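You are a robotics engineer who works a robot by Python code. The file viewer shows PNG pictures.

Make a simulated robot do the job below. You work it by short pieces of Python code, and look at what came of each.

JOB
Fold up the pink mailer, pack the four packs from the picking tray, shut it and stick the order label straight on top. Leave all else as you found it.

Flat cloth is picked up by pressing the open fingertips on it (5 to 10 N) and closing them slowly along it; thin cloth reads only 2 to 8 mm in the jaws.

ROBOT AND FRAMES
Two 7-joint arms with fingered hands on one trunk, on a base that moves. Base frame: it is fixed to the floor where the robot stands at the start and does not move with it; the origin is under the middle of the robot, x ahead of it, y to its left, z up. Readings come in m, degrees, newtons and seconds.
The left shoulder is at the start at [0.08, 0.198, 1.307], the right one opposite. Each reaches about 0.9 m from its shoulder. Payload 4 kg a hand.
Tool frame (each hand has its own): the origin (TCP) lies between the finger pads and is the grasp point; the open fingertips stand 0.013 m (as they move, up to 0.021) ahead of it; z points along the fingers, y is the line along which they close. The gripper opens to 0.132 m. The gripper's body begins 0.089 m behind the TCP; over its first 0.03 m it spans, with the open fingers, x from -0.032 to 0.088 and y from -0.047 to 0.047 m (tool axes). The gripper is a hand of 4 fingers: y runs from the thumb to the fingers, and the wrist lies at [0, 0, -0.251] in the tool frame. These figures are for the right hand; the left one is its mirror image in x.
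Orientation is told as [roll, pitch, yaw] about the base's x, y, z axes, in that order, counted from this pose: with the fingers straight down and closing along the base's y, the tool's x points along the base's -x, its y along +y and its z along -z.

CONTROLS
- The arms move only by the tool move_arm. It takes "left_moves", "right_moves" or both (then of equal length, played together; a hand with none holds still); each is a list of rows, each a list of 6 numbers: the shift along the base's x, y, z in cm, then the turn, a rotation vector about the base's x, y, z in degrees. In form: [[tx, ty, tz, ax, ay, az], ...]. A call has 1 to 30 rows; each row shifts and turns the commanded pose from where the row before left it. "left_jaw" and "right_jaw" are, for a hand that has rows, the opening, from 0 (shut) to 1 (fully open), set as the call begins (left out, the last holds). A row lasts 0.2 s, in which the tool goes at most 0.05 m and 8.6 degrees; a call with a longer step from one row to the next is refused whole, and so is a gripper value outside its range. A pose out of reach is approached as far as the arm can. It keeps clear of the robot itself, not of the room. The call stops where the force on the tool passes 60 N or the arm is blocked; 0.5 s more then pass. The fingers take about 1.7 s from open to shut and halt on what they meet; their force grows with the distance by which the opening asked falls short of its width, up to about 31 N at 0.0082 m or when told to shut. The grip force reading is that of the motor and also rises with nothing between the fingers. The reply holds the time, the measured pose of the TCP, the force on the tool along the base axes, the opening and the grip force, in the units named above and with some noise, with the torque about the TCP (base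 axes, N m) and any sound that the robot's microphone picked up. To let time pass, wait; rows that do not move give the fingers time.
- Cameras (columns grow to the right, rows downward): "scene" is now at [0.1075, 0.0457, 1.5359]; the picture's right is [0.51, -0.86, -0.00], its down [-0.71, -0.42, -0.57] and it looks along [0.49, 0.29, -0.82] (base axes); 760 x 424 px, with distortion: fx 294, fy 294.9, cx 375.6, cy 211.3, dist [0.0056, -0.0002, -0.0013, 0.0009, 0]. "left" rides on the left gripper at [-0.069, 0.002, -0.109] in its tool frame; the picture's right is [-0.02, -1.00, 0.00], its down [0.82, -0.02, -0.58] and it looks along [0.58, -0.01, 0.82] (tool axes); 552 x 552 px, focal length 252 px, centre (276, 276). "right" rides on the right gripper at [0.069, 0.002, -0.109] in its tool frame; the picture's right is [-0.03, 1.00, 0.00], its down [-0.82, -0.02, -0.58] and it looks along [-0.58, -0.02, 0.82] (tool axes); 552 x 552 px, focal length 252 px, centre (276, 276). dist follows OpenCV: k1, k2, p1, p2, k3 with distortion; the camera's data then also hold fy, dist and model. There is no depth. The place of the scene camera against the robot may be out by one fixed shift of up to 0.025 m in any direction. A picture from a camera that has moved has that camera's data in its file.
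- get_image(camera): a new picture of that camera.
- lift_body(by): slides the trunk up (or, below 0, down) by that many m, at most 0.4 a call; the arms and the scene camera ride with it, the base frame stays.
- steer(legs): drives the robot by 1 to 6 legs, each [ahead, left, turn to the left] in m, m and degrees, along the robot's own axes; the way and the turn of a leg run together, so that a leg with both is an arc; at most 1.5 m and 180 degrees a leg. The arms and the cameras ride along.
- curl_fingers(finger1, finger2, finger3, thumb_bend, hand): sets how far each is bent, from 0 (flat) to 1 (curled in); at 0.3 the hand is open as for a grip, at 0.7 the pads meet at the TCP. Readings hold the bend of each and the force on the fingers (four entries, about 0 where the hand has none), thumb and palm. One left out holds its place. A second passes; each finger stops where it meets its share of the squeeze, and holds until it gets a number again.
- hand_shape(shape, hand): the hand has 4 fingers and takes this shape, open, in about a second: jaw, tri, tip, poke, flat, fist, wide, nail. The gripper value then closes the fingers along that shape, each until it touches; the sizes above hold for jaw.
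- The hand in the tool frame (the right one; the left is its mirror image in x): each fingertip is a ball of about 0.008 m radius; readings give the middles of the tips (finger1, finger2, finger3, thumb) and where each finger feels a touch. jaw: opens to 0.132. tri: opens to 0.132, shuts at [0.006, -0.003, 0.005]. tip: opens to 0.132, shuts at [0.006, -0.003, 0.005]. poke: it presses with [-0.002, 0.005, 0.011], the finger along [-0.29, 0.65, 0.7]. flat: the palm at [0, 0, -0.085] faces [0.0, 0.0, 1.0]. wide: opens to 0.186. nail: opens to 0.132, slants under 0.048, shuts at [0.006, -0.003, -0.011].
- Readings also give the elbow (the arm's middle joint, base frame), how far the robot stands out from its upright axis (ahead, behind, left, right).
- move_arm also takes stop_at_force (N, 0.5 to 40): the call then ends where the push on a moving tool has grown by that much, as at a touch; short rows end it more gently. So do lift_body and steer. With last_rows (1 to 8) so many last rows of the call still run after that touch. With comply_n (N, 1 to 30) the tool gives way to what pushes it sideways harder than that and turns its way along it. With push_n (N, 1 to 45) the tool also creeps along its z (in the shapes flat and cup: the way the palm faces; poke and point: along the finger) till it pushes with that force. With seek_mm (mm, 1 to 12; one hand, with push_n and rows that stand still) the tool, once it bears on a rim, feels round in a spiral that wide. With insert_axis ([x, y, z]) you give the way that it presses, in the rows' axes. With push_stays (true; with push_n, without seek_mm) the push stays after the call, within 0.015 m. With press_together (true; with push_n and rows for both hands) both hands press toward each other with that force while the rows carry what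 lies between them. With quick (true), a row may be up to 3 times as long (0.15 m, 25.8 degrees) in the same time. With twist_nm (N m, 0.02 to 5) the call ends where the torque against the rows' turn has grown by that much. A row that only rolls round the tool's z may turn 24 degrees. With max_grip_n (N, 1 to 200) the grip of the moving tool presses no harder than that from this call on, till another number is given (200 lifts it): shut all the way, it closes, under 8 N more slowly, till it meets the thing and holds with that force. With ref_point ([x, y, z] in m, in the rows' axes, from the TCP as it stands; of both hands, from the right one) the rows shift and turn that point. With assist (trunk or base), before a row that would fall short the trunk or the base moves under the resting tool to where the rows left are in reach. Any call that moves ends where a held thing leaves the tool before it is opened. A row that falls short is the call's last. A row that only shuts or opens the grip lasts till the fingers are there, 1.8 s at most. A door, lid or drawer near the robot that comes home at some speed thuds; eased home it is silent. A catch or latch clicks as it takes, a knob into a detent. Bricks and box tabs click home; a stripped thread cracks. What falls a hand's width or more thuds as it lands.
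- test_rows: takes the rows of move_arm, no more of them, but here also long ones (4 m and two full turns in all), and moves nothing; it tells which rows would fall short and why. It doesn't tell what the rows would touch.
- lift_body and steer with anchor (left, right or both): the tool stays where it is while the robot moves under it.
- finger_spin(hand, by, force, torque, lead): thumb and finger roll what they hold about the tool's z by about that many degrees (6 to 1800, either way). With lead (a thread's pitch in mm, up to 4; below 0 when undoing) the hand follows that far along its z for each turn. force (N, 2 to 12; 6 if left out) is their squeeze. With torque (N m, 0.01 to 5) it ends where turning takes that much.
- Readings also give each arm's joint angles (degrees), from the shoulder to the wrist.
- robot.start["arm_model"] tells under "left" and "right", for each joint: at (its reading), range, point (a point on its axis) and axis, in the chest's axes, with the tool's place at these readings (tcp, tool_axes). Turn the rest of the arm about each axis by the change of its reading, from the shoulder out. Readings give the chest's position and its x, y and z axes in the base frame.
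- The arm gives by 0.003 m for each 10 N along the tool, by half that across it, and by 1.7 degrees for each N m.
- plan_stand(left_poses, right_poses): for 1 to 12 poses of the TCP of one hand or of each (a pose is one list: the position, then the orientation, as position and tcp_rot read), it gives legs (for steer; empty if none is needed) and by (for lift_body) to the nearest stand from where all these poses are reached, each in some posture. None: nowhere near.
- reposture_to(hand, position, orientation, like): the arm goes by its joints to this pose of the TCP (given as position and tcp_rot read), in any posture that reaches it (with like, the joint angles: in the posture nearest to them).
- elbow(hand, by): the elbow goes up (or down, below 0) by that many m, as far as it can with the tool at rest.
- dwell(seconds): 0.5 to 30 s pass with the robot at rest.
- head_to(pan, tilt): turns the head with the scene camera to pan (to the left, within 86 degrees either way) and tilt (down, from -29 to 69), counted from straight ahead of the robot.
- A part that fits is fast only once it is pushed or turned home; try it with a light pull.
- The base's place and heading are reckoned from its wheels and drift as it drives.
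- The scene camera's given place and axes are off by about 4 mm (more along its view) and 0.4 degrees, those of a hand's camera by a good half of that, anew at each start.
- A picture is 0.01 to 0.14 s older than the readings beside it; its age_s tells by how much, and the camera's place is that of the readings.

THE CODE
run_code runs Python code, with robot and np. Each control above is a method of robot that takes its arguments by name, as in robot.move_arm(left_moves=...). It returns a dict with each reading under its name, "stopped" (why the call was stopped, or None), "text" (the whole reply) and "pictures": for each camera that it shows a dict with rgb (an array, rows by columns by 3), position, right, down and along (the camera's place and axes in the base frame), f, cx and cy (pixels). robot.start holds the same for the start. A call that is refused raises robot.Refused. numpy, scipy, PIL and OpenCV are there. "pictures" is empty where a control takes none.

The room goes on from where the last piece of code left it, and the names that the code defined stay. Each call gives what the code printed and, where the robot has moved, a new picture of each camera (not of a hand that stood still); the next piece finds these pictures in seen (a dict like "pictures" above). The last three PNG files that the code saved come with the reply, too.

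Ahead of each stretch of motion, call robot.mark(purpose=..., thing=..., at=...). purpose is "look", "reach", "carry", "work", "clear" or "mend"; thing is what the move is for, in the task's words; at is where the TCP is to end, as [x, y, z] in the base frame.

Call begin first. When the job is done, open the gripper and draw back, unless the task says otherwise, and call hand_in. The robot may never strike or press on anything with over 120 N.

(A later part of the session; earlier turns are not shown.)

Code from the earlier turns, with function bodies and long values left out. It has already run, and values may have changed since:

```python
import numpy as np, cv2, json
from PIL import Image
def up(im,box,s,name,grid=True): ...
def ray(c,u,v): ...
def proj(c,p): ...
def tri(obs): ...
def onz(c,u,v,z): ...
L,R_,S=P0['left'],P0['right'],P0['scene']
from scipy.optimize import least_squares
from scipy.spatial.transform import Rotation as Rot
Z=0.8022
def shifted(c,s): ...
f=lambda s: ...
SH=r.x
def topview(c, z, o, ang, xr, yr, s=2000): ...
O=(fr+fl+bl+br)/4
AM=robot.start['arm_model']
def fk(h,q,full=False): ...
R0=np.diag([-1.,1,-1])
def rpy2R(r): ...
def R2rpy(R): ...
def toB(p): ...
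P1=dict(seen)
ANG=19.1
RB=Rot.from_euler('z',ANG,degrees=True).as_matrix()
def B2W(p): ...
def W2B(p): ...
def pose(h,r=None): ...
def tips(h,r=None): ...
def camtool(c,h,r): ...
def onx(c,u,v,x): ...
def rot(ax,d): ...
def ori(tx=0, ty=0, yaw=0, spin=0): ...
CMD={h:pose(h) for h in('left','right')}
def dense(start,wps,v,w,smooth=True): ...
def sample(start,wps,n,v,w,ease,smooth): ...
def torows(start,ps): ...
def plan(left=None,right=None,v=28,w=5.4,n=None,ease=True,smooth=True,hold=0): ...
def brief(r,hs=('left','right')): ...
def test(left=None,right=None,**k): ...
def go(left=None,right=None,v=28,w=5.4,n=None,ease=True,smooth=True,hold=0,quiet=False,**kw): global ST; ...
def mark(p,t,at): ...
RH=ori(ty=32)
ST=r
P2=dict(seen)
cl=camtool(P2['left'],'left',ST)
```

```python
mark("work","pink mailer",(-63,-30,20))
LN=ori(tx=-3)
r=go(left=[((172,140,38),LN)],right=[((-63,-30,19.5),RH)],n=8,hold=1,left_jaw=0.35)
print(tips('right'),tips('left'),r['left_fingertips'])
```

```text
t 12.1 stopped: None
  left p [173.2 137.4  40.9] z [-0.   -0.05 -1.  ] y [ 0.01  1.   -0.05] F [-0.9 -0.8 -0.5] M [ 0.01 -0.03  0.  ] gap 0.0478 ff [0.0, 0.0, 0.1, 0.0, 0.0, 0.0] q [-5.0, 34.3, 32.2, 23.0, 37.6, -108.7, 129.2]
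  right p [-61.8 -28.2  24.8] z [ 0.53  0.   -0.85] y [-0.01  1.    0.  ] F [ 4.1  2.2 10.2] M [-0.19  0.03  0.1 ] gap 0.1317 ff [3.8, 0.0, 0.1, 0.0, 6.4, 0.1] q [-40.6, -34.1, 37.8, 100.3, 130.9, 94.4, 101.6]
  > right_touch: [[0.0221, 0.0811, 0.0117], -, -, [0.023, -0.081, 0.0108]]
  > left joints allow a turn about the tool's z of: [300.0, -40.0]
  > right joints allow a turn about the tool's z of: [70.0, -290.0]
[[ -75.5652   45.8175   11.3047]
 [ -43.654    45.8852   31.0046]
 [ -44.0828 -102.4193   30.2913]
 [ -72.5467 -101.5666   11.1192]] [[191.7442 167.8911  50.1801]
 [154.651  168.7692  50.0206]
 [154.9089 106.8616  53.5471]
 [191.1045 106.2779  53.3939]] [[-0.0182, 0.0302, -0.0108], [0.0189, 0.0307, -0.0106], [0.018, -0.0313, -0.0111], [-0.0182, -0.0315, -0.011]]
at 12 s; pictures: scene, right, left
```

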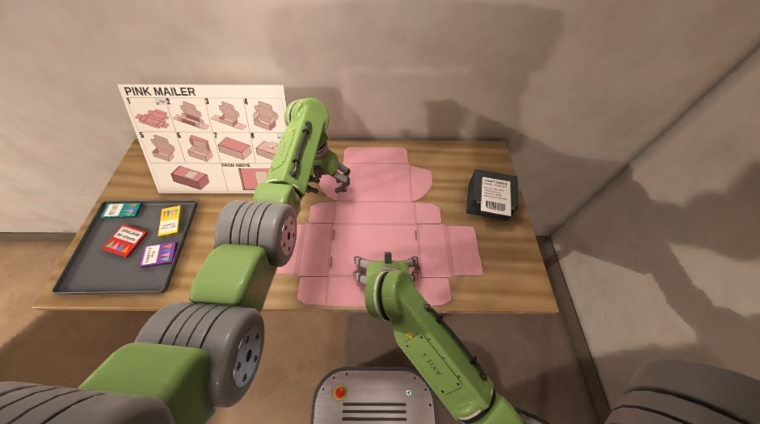

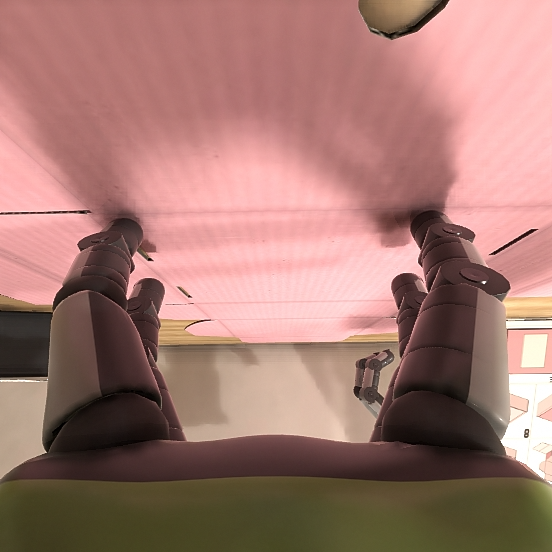

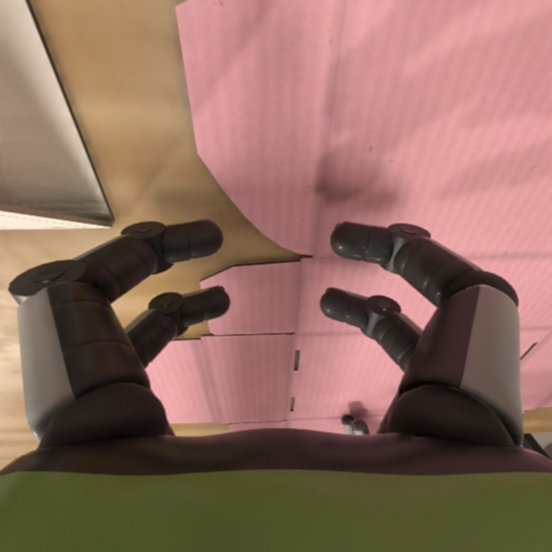

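```python
mark("mend","pink mailer",(8,0,8))
r=robot.hand_shape(shape='wide',hand='right');ST=r
print(r['right_fingertips'],r['right_bend'])
ft=np.array(r['right_fingertips'])*1000
off=((ft[0]+ft[3])/2)@RH.T;print(off)
tg=np.array([-12,0,10.5])-off;print(tg)
r=go(right=[(tg+[-25,-10,12],RH),(tg+[0,0,4],RH),(tg+[0,0,-4.5],RH)],n=7,hold=2)
print(tips('right'))
```

```text
[[0.0187, 0.1026, -0.0112], [-0.0184, 0.1015, -0.0119], [-0.0177, -0.1026, -0.0118], [0.0189, -0.1012, -0.0141]] [0.02, 0.03, 0.03, 0.0]
[-22.6468   0.7      0.7653]
[10.6468 -0.7     9.7347]
t 15.3 stopped: None
  right p [ 9.6 -1.   6.7] z [ 0.53  0.   -0.85] y [-0.  1.  0.] F [-0.3  0.9  4.3] M [ 0.22  0.11 -0.03] gap 0.186 ff [3.8, 0.0, 0.0, 0.0, 1.5, 0.0] q [-36.0, -18.8, 34.7, 86.1, 134.6, 90.7, 99.6]
  > left_mean force: [-0.05, -0.15, 0.07]
  > right_mean force: [-0.17, -0.15, 5.15]
  > right_touch: [[0.0224, 0.1027, -0.0081], -, -, [0.0215, -0.1025, -0.0093]]
  > right joints allow a turn about the tool's z of: [70.0, -280.0]
[[ -12.6436  102.4698    9.3069]
 [  18.1763  101.3165   28.2928]
 [  18.5829 -103.578    26.6807]
 [ -13.1365 -102.1279    8.1975]]
at 15 s; pictures: scene, right
```

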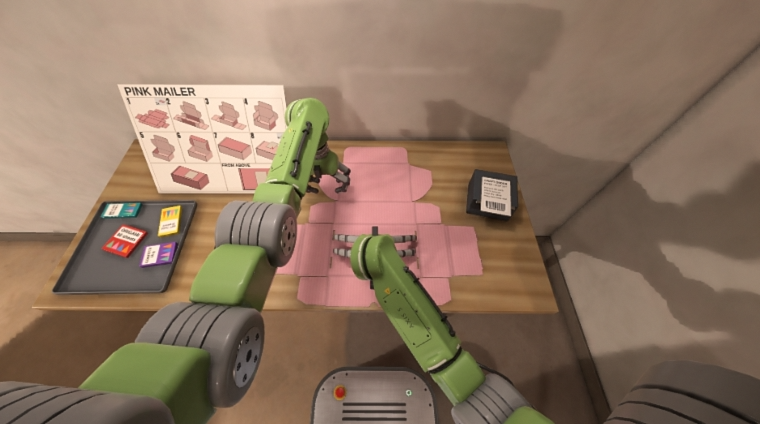

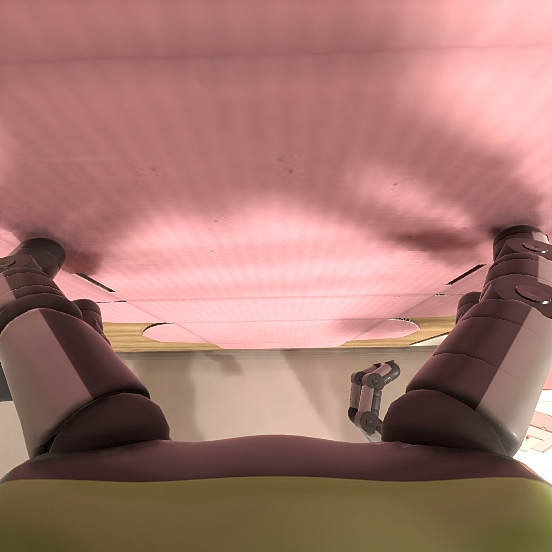

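```python
mark("work","pink mailer",(-54,-26,3))
p0=CMD['right'][0].copy()
r=go(right=[(p0+[0,0,-3],RH),(p0+[-65,-25,-3.5],RH)],v=9,hold=2,smooth=False)
print(tips('right'))
def img(c): return robot.get_image(camera=c)['pictures'][c]
def scene():
    return shifted(img('scene'),SH)
cL=img('left')
Image.fromarray(topview(cL,Z,O,ANG,(-0.05,0.28),(-0.0,0.26),3500)).save('a.png')
```

```text
t 18.0 stopped: None
  right p [-53.8 -23.5   7.5] z [ 0.53  0.   -0.85] y [-0.  1. -0.] F [2.5 1.1 8.6] M [-0.09  0.19  0.05] gap 0.186 ff [3.7, 0.0, 0.0, 0.0, 8.4, 0.0] q [-40.1, -30.9, 35.3, 97.2, 132.2, 91.6, 103.2]
  > left_mean force: [0.19, -0.01, -0.03]
  > right_mean force: [1.59, 3.44, 9.44]
  > right_touch: [[0.0215, 0.1052, -0.0088], -, -, [0.0219, -0.1039, -0.0083]]
  > right joints allow a turn about the tool's z of: [70.0, -290.0]
[[ -77.1158   81.5694    8.8036]
 [ -45.5774   78.9793   28.5459]
 [ -44.849  -125.9203   28.1497]
 [ -76.4405 -124.6288    9.4372]]
at 18 s; pictures: scene, right, a.png
```

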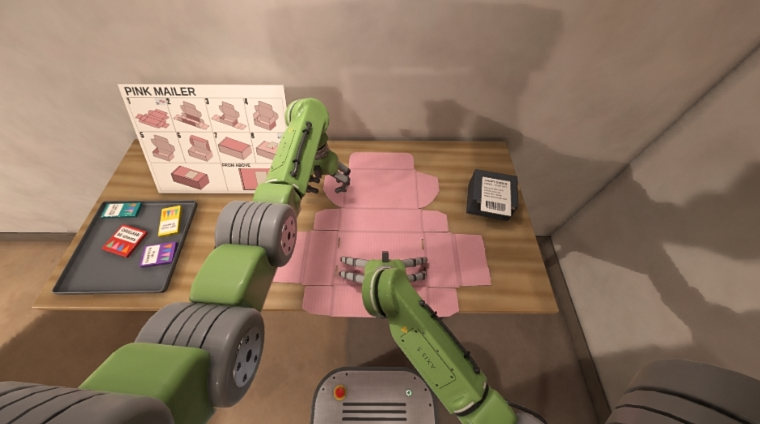

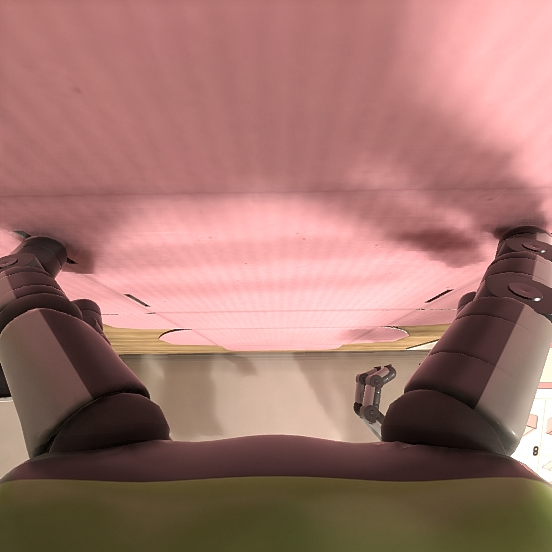

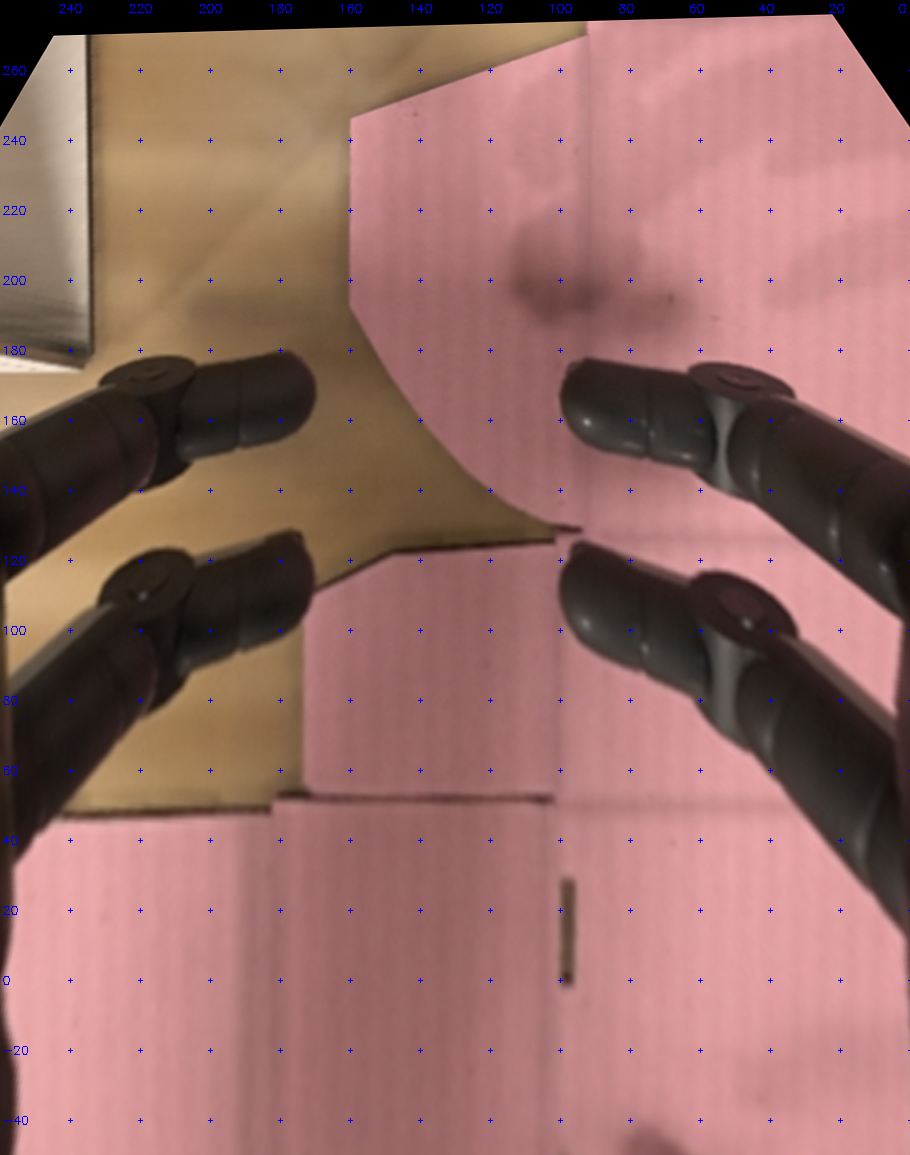

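```python
def chest(r=None):
    r=r or ST;return np.array(r['chest position']),np.array(r['chest axes']).T
def ik(h,p,R,q0,dz=0,dxy=(0,0)):
    c,A=chest();c=c+[0,0,dz]+RB@np.array([dxy[0],dxy[1],0])
    T=A.T@(B2W(p)-c);Q=A.T@RB@R
    lo,hi=np.array(AM[h]['range']).T
    q0=np.clip(np.array(q0,float),lo+1.01,hi-1.01)
    def f(q):
        t,a=fk(h,q);return np.r_[(t-T)*1000,Rot.from_matrix(a@Q.T).as_rotvec(degrees=True)*3,(q-q0)*0.01]
    s=least_squares(f,q0,bounds=(lo+1,hi-1))
    t,a,pts=fk(h,s.x,True)
    return s.x,np.linalg.norm(s.fun[:3]),np.linalg.norm(s.fun[3:6])/3,[W2B(c+A@x) for x in pts]
def chk(h,wps,dz=0,dxy=(0,0),every=3,q=None,start=None):
    q=ST[h+'_joint angles'] if q is None else q
    st=start or CMD[h]
    n=int(np.ceil(dense(st,wps,25,6)[0]))
    for i,(p,R) in enumerate(sample(st,wps,n,25,6,False,True)):
        q,ep,er,pts=ik(h,p,R,q,dz,dxy)
        if i%every==0 or i==n-1 or ep>1 or er>0.5: print(i,p.round(0),q.round(0),'ERR %.0f %.0f'%(ep,er) if ep>1 or er>.5 else '','elb',pts[3].round(0),'wr',pts[5].round(0))
    return q
XB=50.  # back crease
def lidpose(th,r,y,s,psi,half=38,n=-9):
    # lower fingertips at (r,y,n) in the lid frame turned by th about the back crease
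    R=rot('z',psi)@rot('x',-(90-s))@R0
    tip=np.array([r,y,n]);p=tip-R@np.array([0,half,3])
    T=rot('y',-th)
    return np.array([XB,0,1])+T@p,T@R
LN=rot('z',30)@ori(tx=-3)
sw=[((185,132,0),LN),((185,125,35),LN),lidpose(0,118,160,35,30,n=7),lidpose(3,140,125,25,30,n=0),lidpose(20,140,105,15,25),lidpose(45,135,100,5,15),lidpose(80,130,95,0,5),lidpose(115,125,90,0,0)]
for dz in (-0.05,-0.1):
    print(dz);chk('left',sw,dz)
    print(ik('right',*CMD['right'],ST['right_joint angles'],dz)[:3])
```

```text
-0.05
0 [176. 140.  20.] [  -5.   34.   37.   22.   40. -112.  137.]  elb [-131.  177.  294.] wr [175. 153. 271.]
3 [184. 135.   0.] [  -5.   37.   32.   19.   36. -105.  152.]  elb [-124.  174.  296.] wr [179. 147. 251.]
6 [185. 125.  36.] [  -5.   33.   42.   19.   40. -110.  161.]  elb [-133.  174.  303.] wr [172. 147. 286.]
9 [182. 131.  38.] [   2.   17.   50.   30.   54. -104.  151.]  elb [-175.  206.  265.] wr [132. 218. 269.]
12 [179. 140.  39.] [ 10.   9.  50.  36.  69. -97. 138.]  elb [-207.  231.  235.] wr [ 96. 284. 228.]
15 [182. 136.  42.] [ 15.   8.  43.  37.  85. -91. 123.]  elb [-221.  244.  214.] wr [ 73. 322. 171.]
18 [190. 104.  55.] [ 14.  11.  35.  37. 100. -86. 103.]  elb [-223.  240.  199.] wr [ 67. 312. 124.]
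21 [170.  99.  82.] [ 15.  12.  30.  38. 116. -93.  87.]  elb [-227.  244.  190.] wr [ 56. 322. 100.]
24 [143.  99. 107.] [  17.   16.   25.   36.  128. -107.   77.]  elb [-218.  251.  192.] wr [ 60. 336.  92.]
27 [110. 100. 122.] [  18.   17.   23.   37.  137. -121.   69.]  elb [-216.  255.  192.] wr [ 60. 344.  91.]
30 [ 70.  99. 132.] [  18.   13.   26.   43.  143. -132.   63.]  elb [-232.  252.  184.] wr [ 49. 348. 103.]
33 [ 32.  98. 133.] [  19.    7.   29.   50.  147. -141.   56.]  elb [-255.  247.  173.] wr [ 30. 348. 114.]
36 [ -5.  95. 118.] [  21.   -0.   30.   58.  148. -144.   42.]  elb [-288.  238.  159.] wr [ -5. 346. 111.]
38 [-29.  93. 102.] [  22.   -4.   29.   63.  148. -146.   31.]  elb [-311.  231.  150.] wr [-29. 344. 102.]
(array([-39.7717, -33.1439,  40.9265, 100.5737, 129.0789, 100.1287,  97.0171]), np.float64(0.0004003603592401606), np.float64(0.00025395659972153774))
-0.1
0 [176. 140.  20.] [  -5.   33.   45.   19.   44. -120.  142.]  elb [-131.  177.  266.] wr [175. 153. 271.]
3 [184. 135.   0.] [  -5.   35.   42.   17.   40. -113.  156.]  elb [-127.  174.  265.] wr [179. 147. 251.]
6 [185. 125.  36.] [  -5.   32.   50.   16.   44. -117.  165.]  elb [-134.  174.  277.] wr [172. 147. 286.]
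9 [182. 131.  38.] [   2.   17.   59.   26.   57. -111.  156.]  elb [-173.  206.  239.] wr [132. 218. 269.]
12 [179. 140.  39.] [  10.    8.   60.   33.   71. -103.  144.]  elb [-206.  231.  207.] wr [ 96. 284. 228.]
15 [182. 136.  42.] [ 15.   5.  54.  36.  86. -95. 130.]  elb [-224.  243.  182.] wr [ 73. 322. 171.]
18 [190. 104.  55.] [ 14.   5.  47.  38.  99. -88. 111.]  elb [-229.  239.  163.] wr [ 67. 312. 124.]
21 [170.  99.  82.] [ 15.   6.  42.  40. 115. -94.  95.]  elb [-235.  241.  151.] wr [ 56. 322. 100.]
24 [143.  99. 107.] [  17.    9.   38.   39.  128. -107.   84.]  elb [-228.  248.  151.] wr [ 60. 336.  92.]
27 [110. 100. 122.] [  18.   10.   36.   40.  138. -120.   76.]  elb [-227.  252.  150.] wr [ 60. 344.  91.]
30 [ 70.  99. 132.] [  18.    7.   38.   45.  144. -131.   70.]  elb [-240.  250.  144.] wr [ 49. 348. 103.]
33 [ 32.  98. 133.] [  19.    2.   40.   51.  149. -140.   62.]  elb [-259.  246.  136.] wr [ 30. 348. 114.]
36 [ -5.  95. 118.] [  21.   -6.   41.   59.  150. -144.   49.]  elb [-292.  237.  122.] wr [ -5. 346. 111.]
38 [-29.  93. 102.] [  22.  -10.   40.   64.  150. -146.   39.]  elb [-314.  230.  113.] wr [-29. 344. 102.]
(array([-39.7734, -35.4224,  49.1344, 102.26  , 124.5392, 110.0049,  89.7274]), np.float64(0.0009271811168332208), np.float64(0.0006176929611371519))
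at 18 s; pictures: none, as the robot has not moved
```

```python
S1=shifted(P1['scene'],SH);S0=shifted(S,SH)
for a,b in[((284,86),(281.2,71.2)),((119,85.5),(152.9,55.7)),((298,193.5),None)]:
    if b: p,e=tri([(S1,*a),(S0,*b)]);print(W2B(p),e)
    else: print(W2B(onz(S1,*a,0.80)))
# with equal y as the bottom corner
o,d=ray(S1,284,86);o=W2B(o);d=RB.T@d
for y in(236,240): print(o+d*(y-o[1])/d[1])
print('check scene calib',proj(S1,B2W([[-77,120,2],[77,120,2],[-154,0,2],[376,100,2],[-71,282,2],[-71,-282,2]])))
up(P1['scene']['rgb'],(250,130,500,320),6,'a.png')
```

```text
[340.0685 236.8033 256.6281] [0.0001, 0.0001]
[338.9895 663.4105 256.1001] [0.0009, 0.0009]
[182.5337 235.3246  -0.    ]
[337.7281 236.     258.2086]
[348.9592 240.     250.2701]
check scene calib [[327.935  275.7016]
 [332.8207 223.6003]
 [374.161  306.4781]
 [345.9388 146.5744]
 [265.7356 273.0864]
 [483.4623 274.3895]]
at 18 s; pictures: a.png
```

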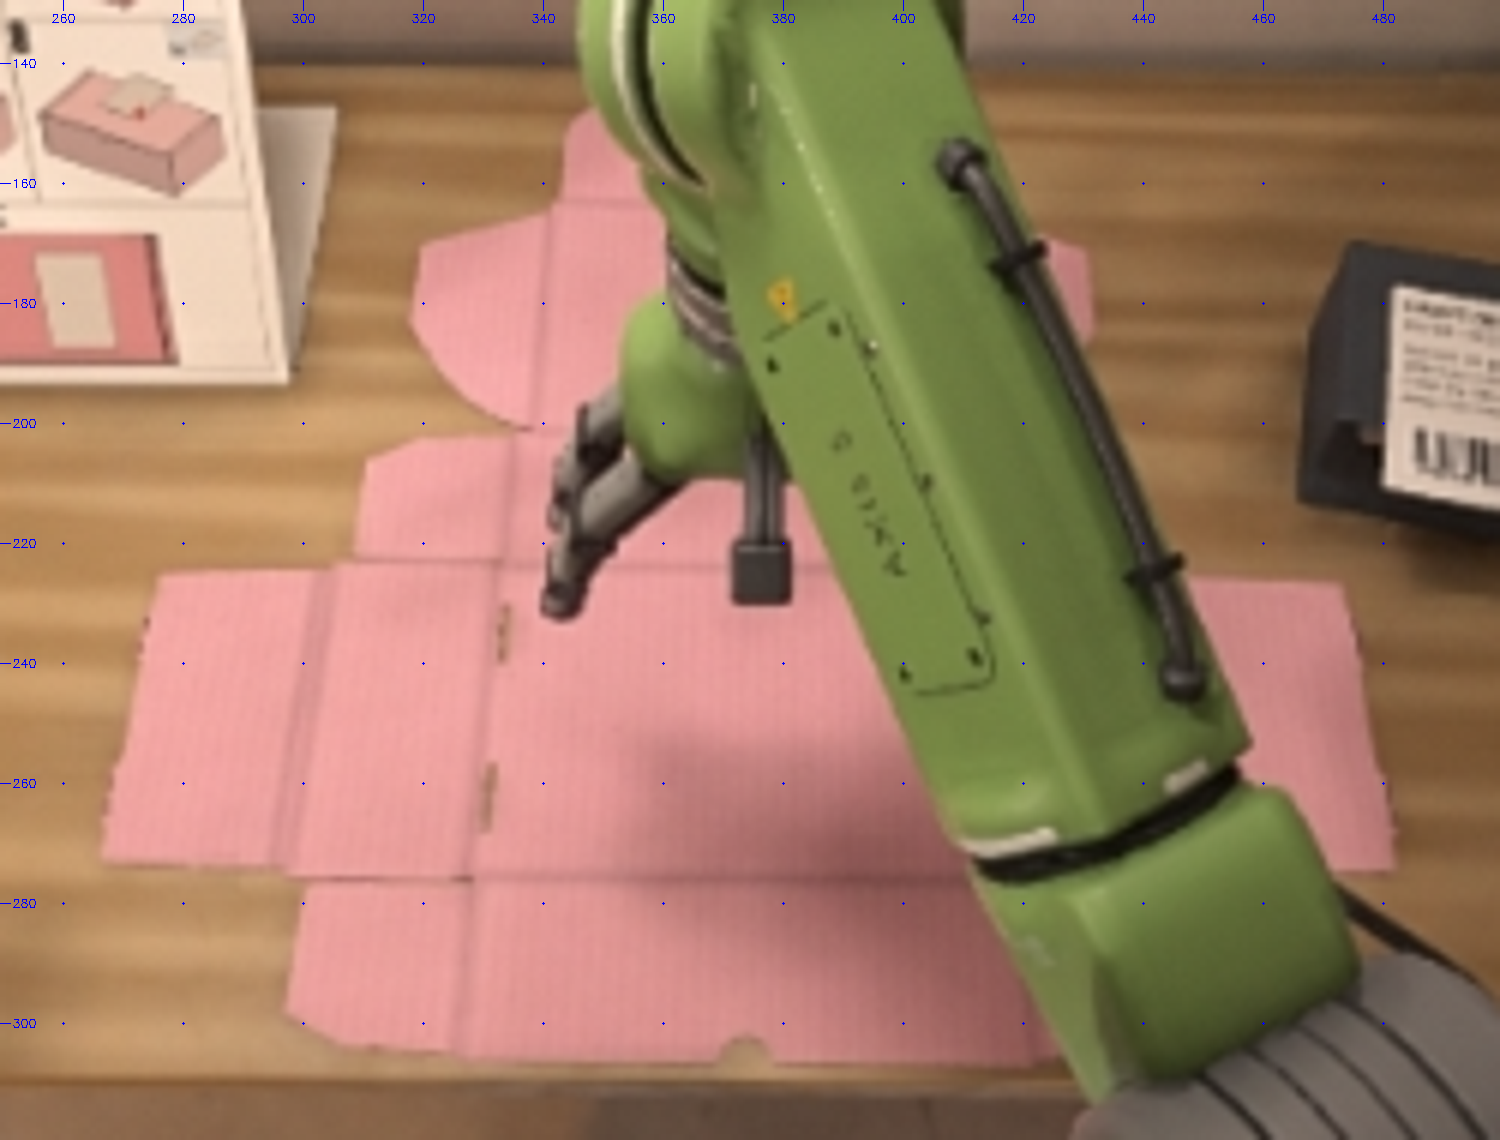

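```python
mark("reach","mailer lid flap",(183,133,0))
r=robot.lift_body(by=-0.05,anchor='both');ST=r;brief(r)
CMD['left']=pose('left')
LN=rot('z',32)@ori(tx=-3)
r=go(left=[((183,133,9),LN)],v=12,w=6)
print(tips('left'))
r=go(left=[((183,133,-5),LN)],v=3,ease=False,stop_at_force=2.5)
print(tips('left'))
cL=img('left');up(cL['rgb'],(130,160,400,350),5,'a.png')
```

```text
t 19.4 stopped: None
  left p [172.9 137.3  40.4] z [-0.   -0.05 -1.  ] y [ 0.01  1.   -0.05] F [-0.5 -0.   0.2] M [ 0.   -0.02  0.01] gap 0.0478 ff [0.1, 0.1, 0.0, 0.0, 0.1, 0.0] q [-5.0, 32.7, 37.0, 26.8, 42.8, -118.5, 134.7]
  right p [-54.1 -23.3   7.3] z [ 0.53  0.01 -0.85] y [-0.    1.    0.01] F [0.9 2.5 9.4] M [0.15 0.21 0.04] gap 0.1859 ff [5.3, 0.0, 0.0, 0.0, 5.5, 0.0] q [-39.9, -30.8, 37.0, 103.3, 128.9, 101.3, 96.2]
  > right_touch: [[0.0209, 0.102, -0.0077], -, -, [0.0212, -0.103, -0.0087]]
t 21.1 stopped: None
  left p [182.8 133.1   8. ] z [ 0.02 -0.04 -1.  ] y [-0.54  0.84 -0.05] F [-0.2  0.5  0. ] M [-0.02  0.02  0.03] gap 0.0478 ff [0.1, 0.1, 0.0, 0.0, 0.0, 0.1] q [-5.5, 35.7, 33.1, 21.1, 36.4, -107.0, 161.9]
  > right_touch: [[0.0211, 0.1018, -0.0083], -, -, [0.0219, -0.1002, -0.0091]]
  > left joints allow a turn about the tool's z of: [340.0, -10.0]
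[[181.6592 168.785   17.2483]
 [150.14   149.2088  17.1536]
 [184.2593  97.5512  20.6785]
 [214.8659 116.882   20.462 ]]
t 22.7 stopped: stopped in row 5 (left hand): the force on the tool changed by as much as was asked; the commanded pose now lies on the row's line, as far along as the tool got
  left p [182.8 131.5  -0.3] z [ 0.02 -0.04 -1.  ] y [-0.54  0.84 -0.05] F [-0.6  0.2  0.5] M [-0.03  0.01 -0.03] gap 0.0449 ff [0.1, 0.0, 0.2, 0.0, 0.0, 0.0] q [-5.6, 36.1, 31.6, 20.9, 35.6, -105.2, 161.0]
  > right_touch: [[0.0217, 0.1033, -0.0071], -, -, [0.0233, -0.0997, -0.0088]]
  > left joints allow a turn about the tool's z of: [340.0, -10.0]
  > stopped in row 5 (left hand): the force on the tool changed by as much as was asked; the commanded pose now lies on the row's line, as far along as the tool got
[[181.6409 167.204    8.9483]
 [150.1216 147.6278   8.8536]
 [184.2409  95.9702  12.3785]
 [214.8475 115.301   12.162 ]]
at 23 s; pictures: scene, left, a.png
```

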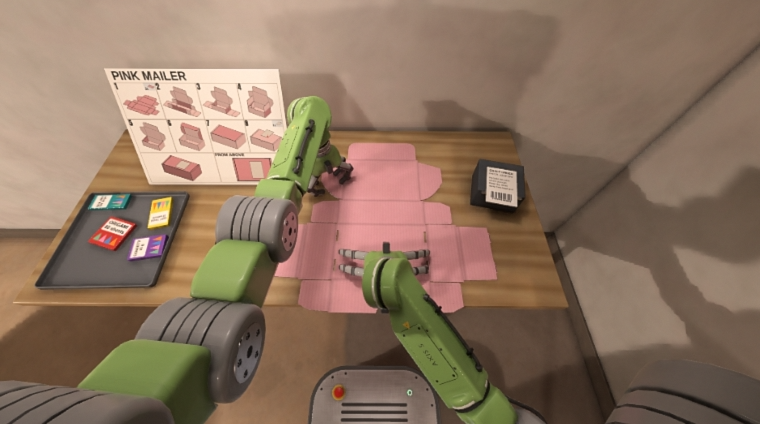

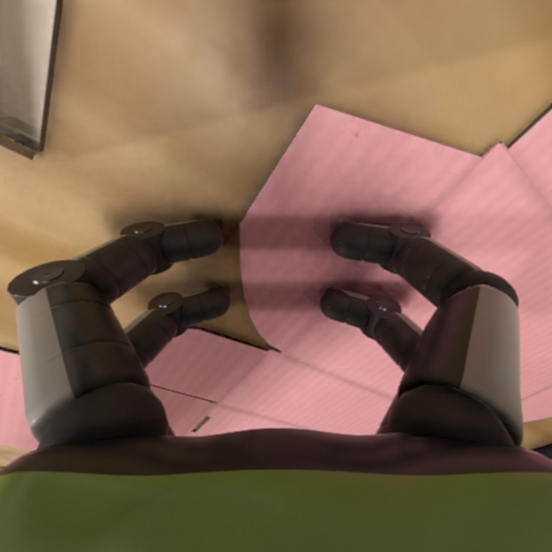

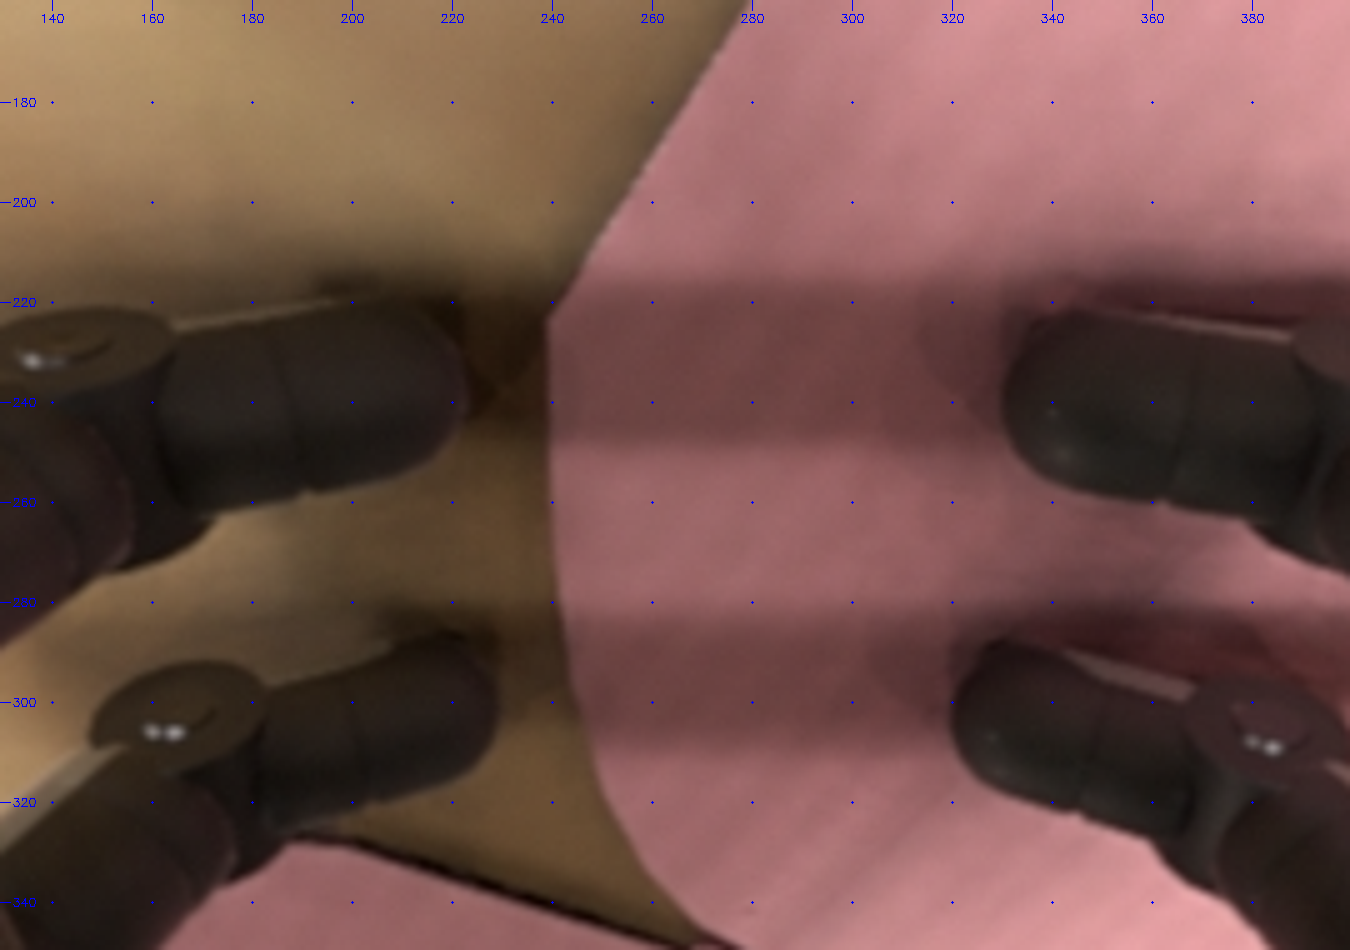

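```python
mark("work","mailer lid flap",(190,120,-1))
d=np.array([0.53,-0.848,0]);p0=CMD['left'][0].copy()
r=go(left=[(p0+[0,0,-2.5],LN)],n=1,hold=1)
r=go(left=[(p0+[0,0,-2.5]+d*15,LN)],n=6,ease=False,hold=1)
print(tips('left'),r['left_fingertips'])
cL=img('left');up(cL['rgb'],(130,160,400,350),5,'a.png')
```

```text
t 23.2 stopped: None
  left p [183.1 131.5  -0.7] z [ 0.03 -0.04 -1.  ] y [-0.53  0.85 -0.05] F [-1.5 -0.6  4.1] M [0.01 0.05 0.01] gap 0.0449 ff [1.5, 1.7, 2.1, 0.1, 0.1, 0.0] q [-5.6, 35.6, 31.7, 21.4, 35.4, -104.8, 160.2]
  > left_touch: [[-0.0169, 0.0273, -0.0031], [0.0199, 0.0271, -0.003], [0.0206, -0.0271, -0.0032], -]
  > right_touch: [[0.0221, 0.1019, -0.0072], -, -, [0.0217, -0.1009, -0.008]]
  > left joints allow a turn about the tool's z of: [330.0, -10.0]
t 25.1 stopped: None
  left p [191.4 121.5  -1.7] z [ 0.03 -0.04 -1.  ] y [-0.53  0.85 -0.05] F [-2.3  2.   5.4] M [-0.04  0.07 -0.07] gap 0.0453 ff [1.4, 2.1, 2.6, 0.0, 0.0, 0.1] q [-6.6, 40.2, 27.6, 19.4, 34.2, -102.7, 160.2]
  > left_touch: [[-0.0183, 0.0275, -0.0036], [0.0188, 0.0268, -0.003], [0.019, -0.0276, -0.0021], -]
  > right_touch: [[0.0219, 0.1046, -0.0078], -, -, [0.0227, -0.1013, -0.0093]]
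  > left joints allow a turn about the tool's z of: [330.0, -10.0]
[[188.8404 158.0609   7.1195]
 [159.2774 139.6978   7.5972]
 [192.2762  85.9036  11.0135]
 [223.1174 104.859   11.0508]] [[-0.0172, 0.0319, -0.0105], [0.0176, 0.0319, -0.0111], [0.018, -0.0313, -0.0111], [-0.0182, -0.0315, -0.011]]
at 25 s; pictures: scene, left, a.png
```

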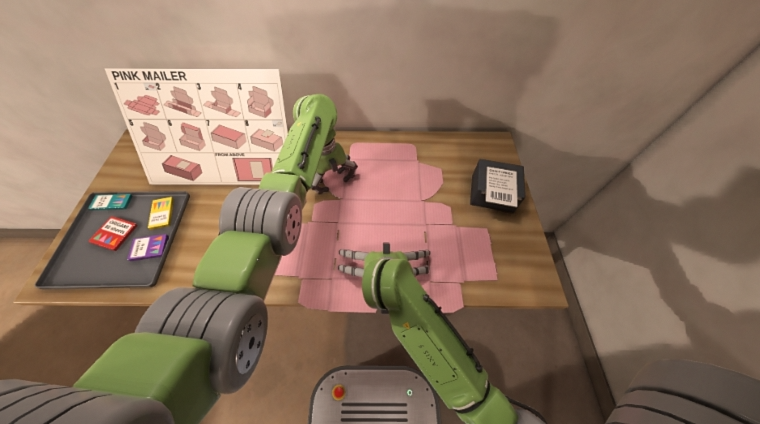

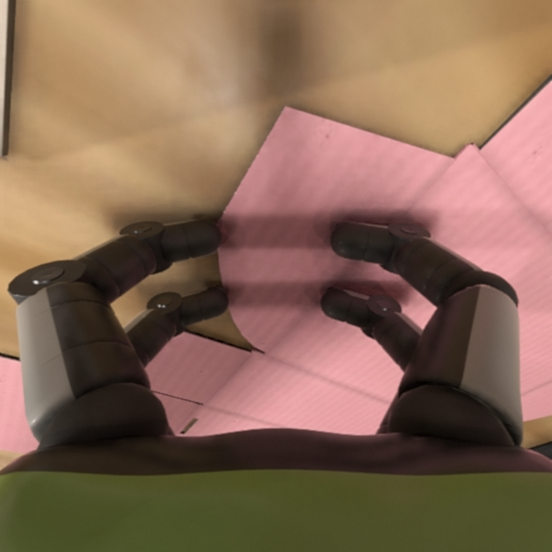

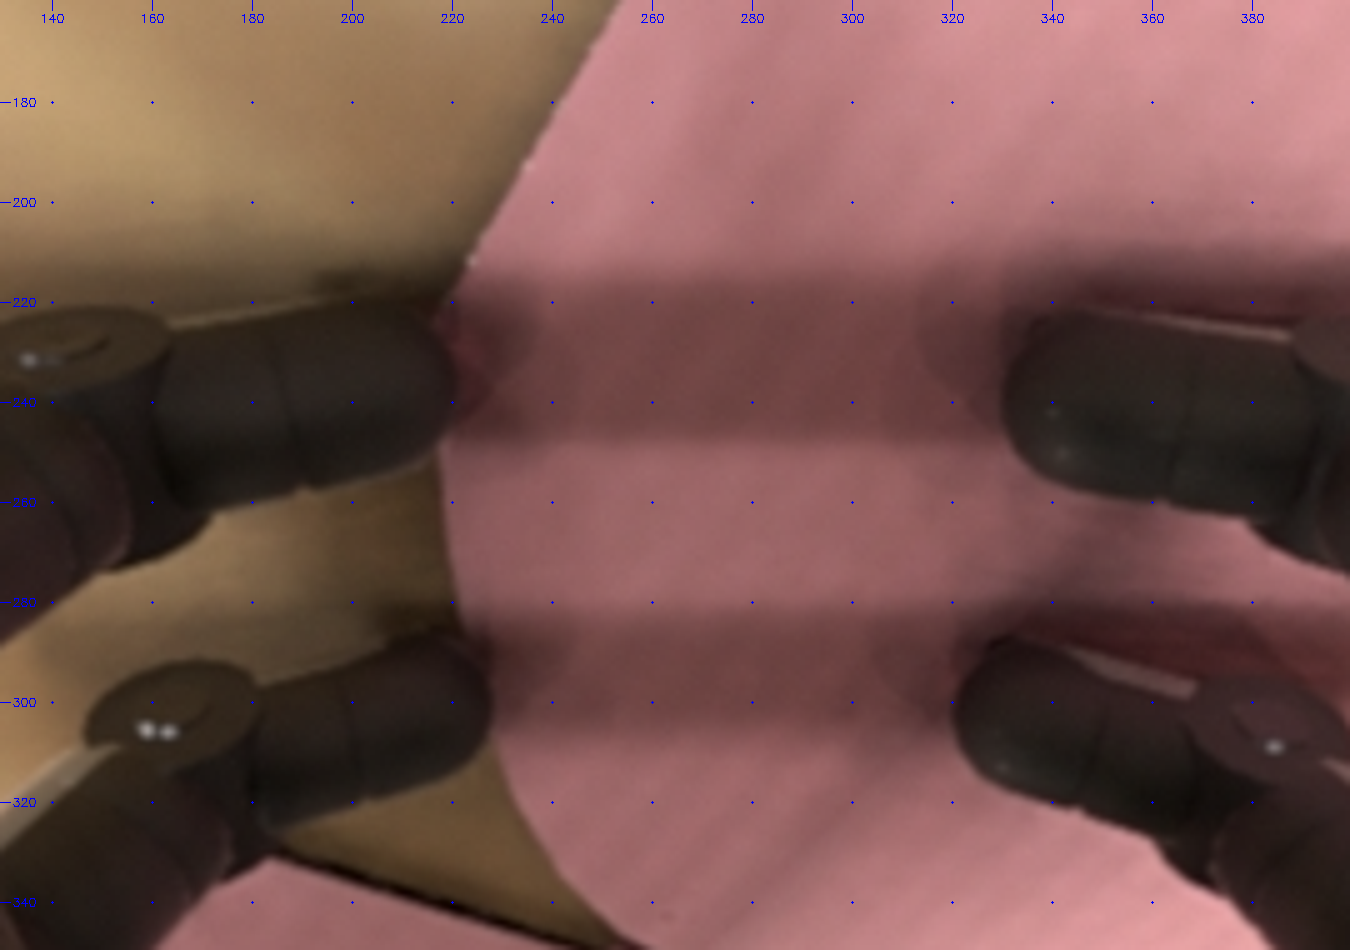

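```python
def edge_tool(c,uv,z=Z):
    p,R=pose('left');return [(R.T@(W2B(onz(c,u,v,z))-p)).round(1) for u,v in uv]
print(edge_tool(cL,[(217,224),(218,255),(222,285),(228,307)]))
p1=CMD['left'][0].copy()
r=go(left=[(p1+d*4+[0,0,0.7],LN)],n=2,ease=False,hold=1)
cL=img('left');up(cL['rgb'],(130,160,400,350),5,'a.png')
r=go(left=[(p1+d*5+[0,0,14],LN)],n=4,ease=False,hold=1)
print(tips('left'),r['left_fingertips'])
cL=img('left');up(cL['rgb'],(130,160,400,350),5,'b.png')
```

```text
[array([-22.9,  27. ,  -5.3]), array([-7. , 28.2, -5.4]), array([11.1, 28.1, -5.5]), array([26.6, 26.3, -5.4])]
t 25.8 stopped: None
  left p [193.8 117.1  -0.5] z [ 0.03 -0.04 -1.  ] y [-0.53  0.85 -0.05] F [-1.1  2.4  3.2] M [-0.1   0.01 -0.04] gap 0.0445 ff [0.9, 1.5, 2.7, 0.0, 0.1, 0.0] q [-7.0, 41.2, 26.6, 19.0, 34.0, -102.1, 160.2]
  > left_touch: [[-0.018, 0.0263, -0.0045], [0.0194, 0.0268, -0.0043], [0.0193, -0.0284, -0.0021], -]
  > right_touch: [[0.0224, 0.1013, -0.0068], -, -, [0.0222, -0.1009, -0.0083]]
  > left joints allow a turn about the tool's z of: [330.0, -10.0]
t 27.2 stopped: None
  left p [193.6 115.6  10.8] z [ 0.03 -0.04 -1.  ] y [-0.53  0.85 -0.05] F [ 0.3 -0.6  0.4] M [0.01 0.01 0.02] gap 0.0441 ff [0.1, 0.0, 0.0, 0.0, 0.1, 0.0] q [-7.1, 40.1, 29.4, 18.9, 35.0, -104.3, 161.5]
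  > right_touch: [[0.0223, 0.1001, -0.006], -, -, [0.0214, -0.1002, -0.0083]]
  > left joints allow a turn about the tool's z of: [340.0, -10.0]
[[192.5242 151.5365  19.2993]
 [161.9322 132.9356  19.1473]
 [194.4614  80.8677  22.7723]
 [225.3843  99.1252  23.5508]] [[-0.0182, 0.0305, -0.0101], [0.0176, 0.031, -0.0101], [0.0177, -0.0305, -0.0104], [-0.0182, -0.0315, -0.011]]
at 27 s; pictures: scene, left, a.png, b.png
```

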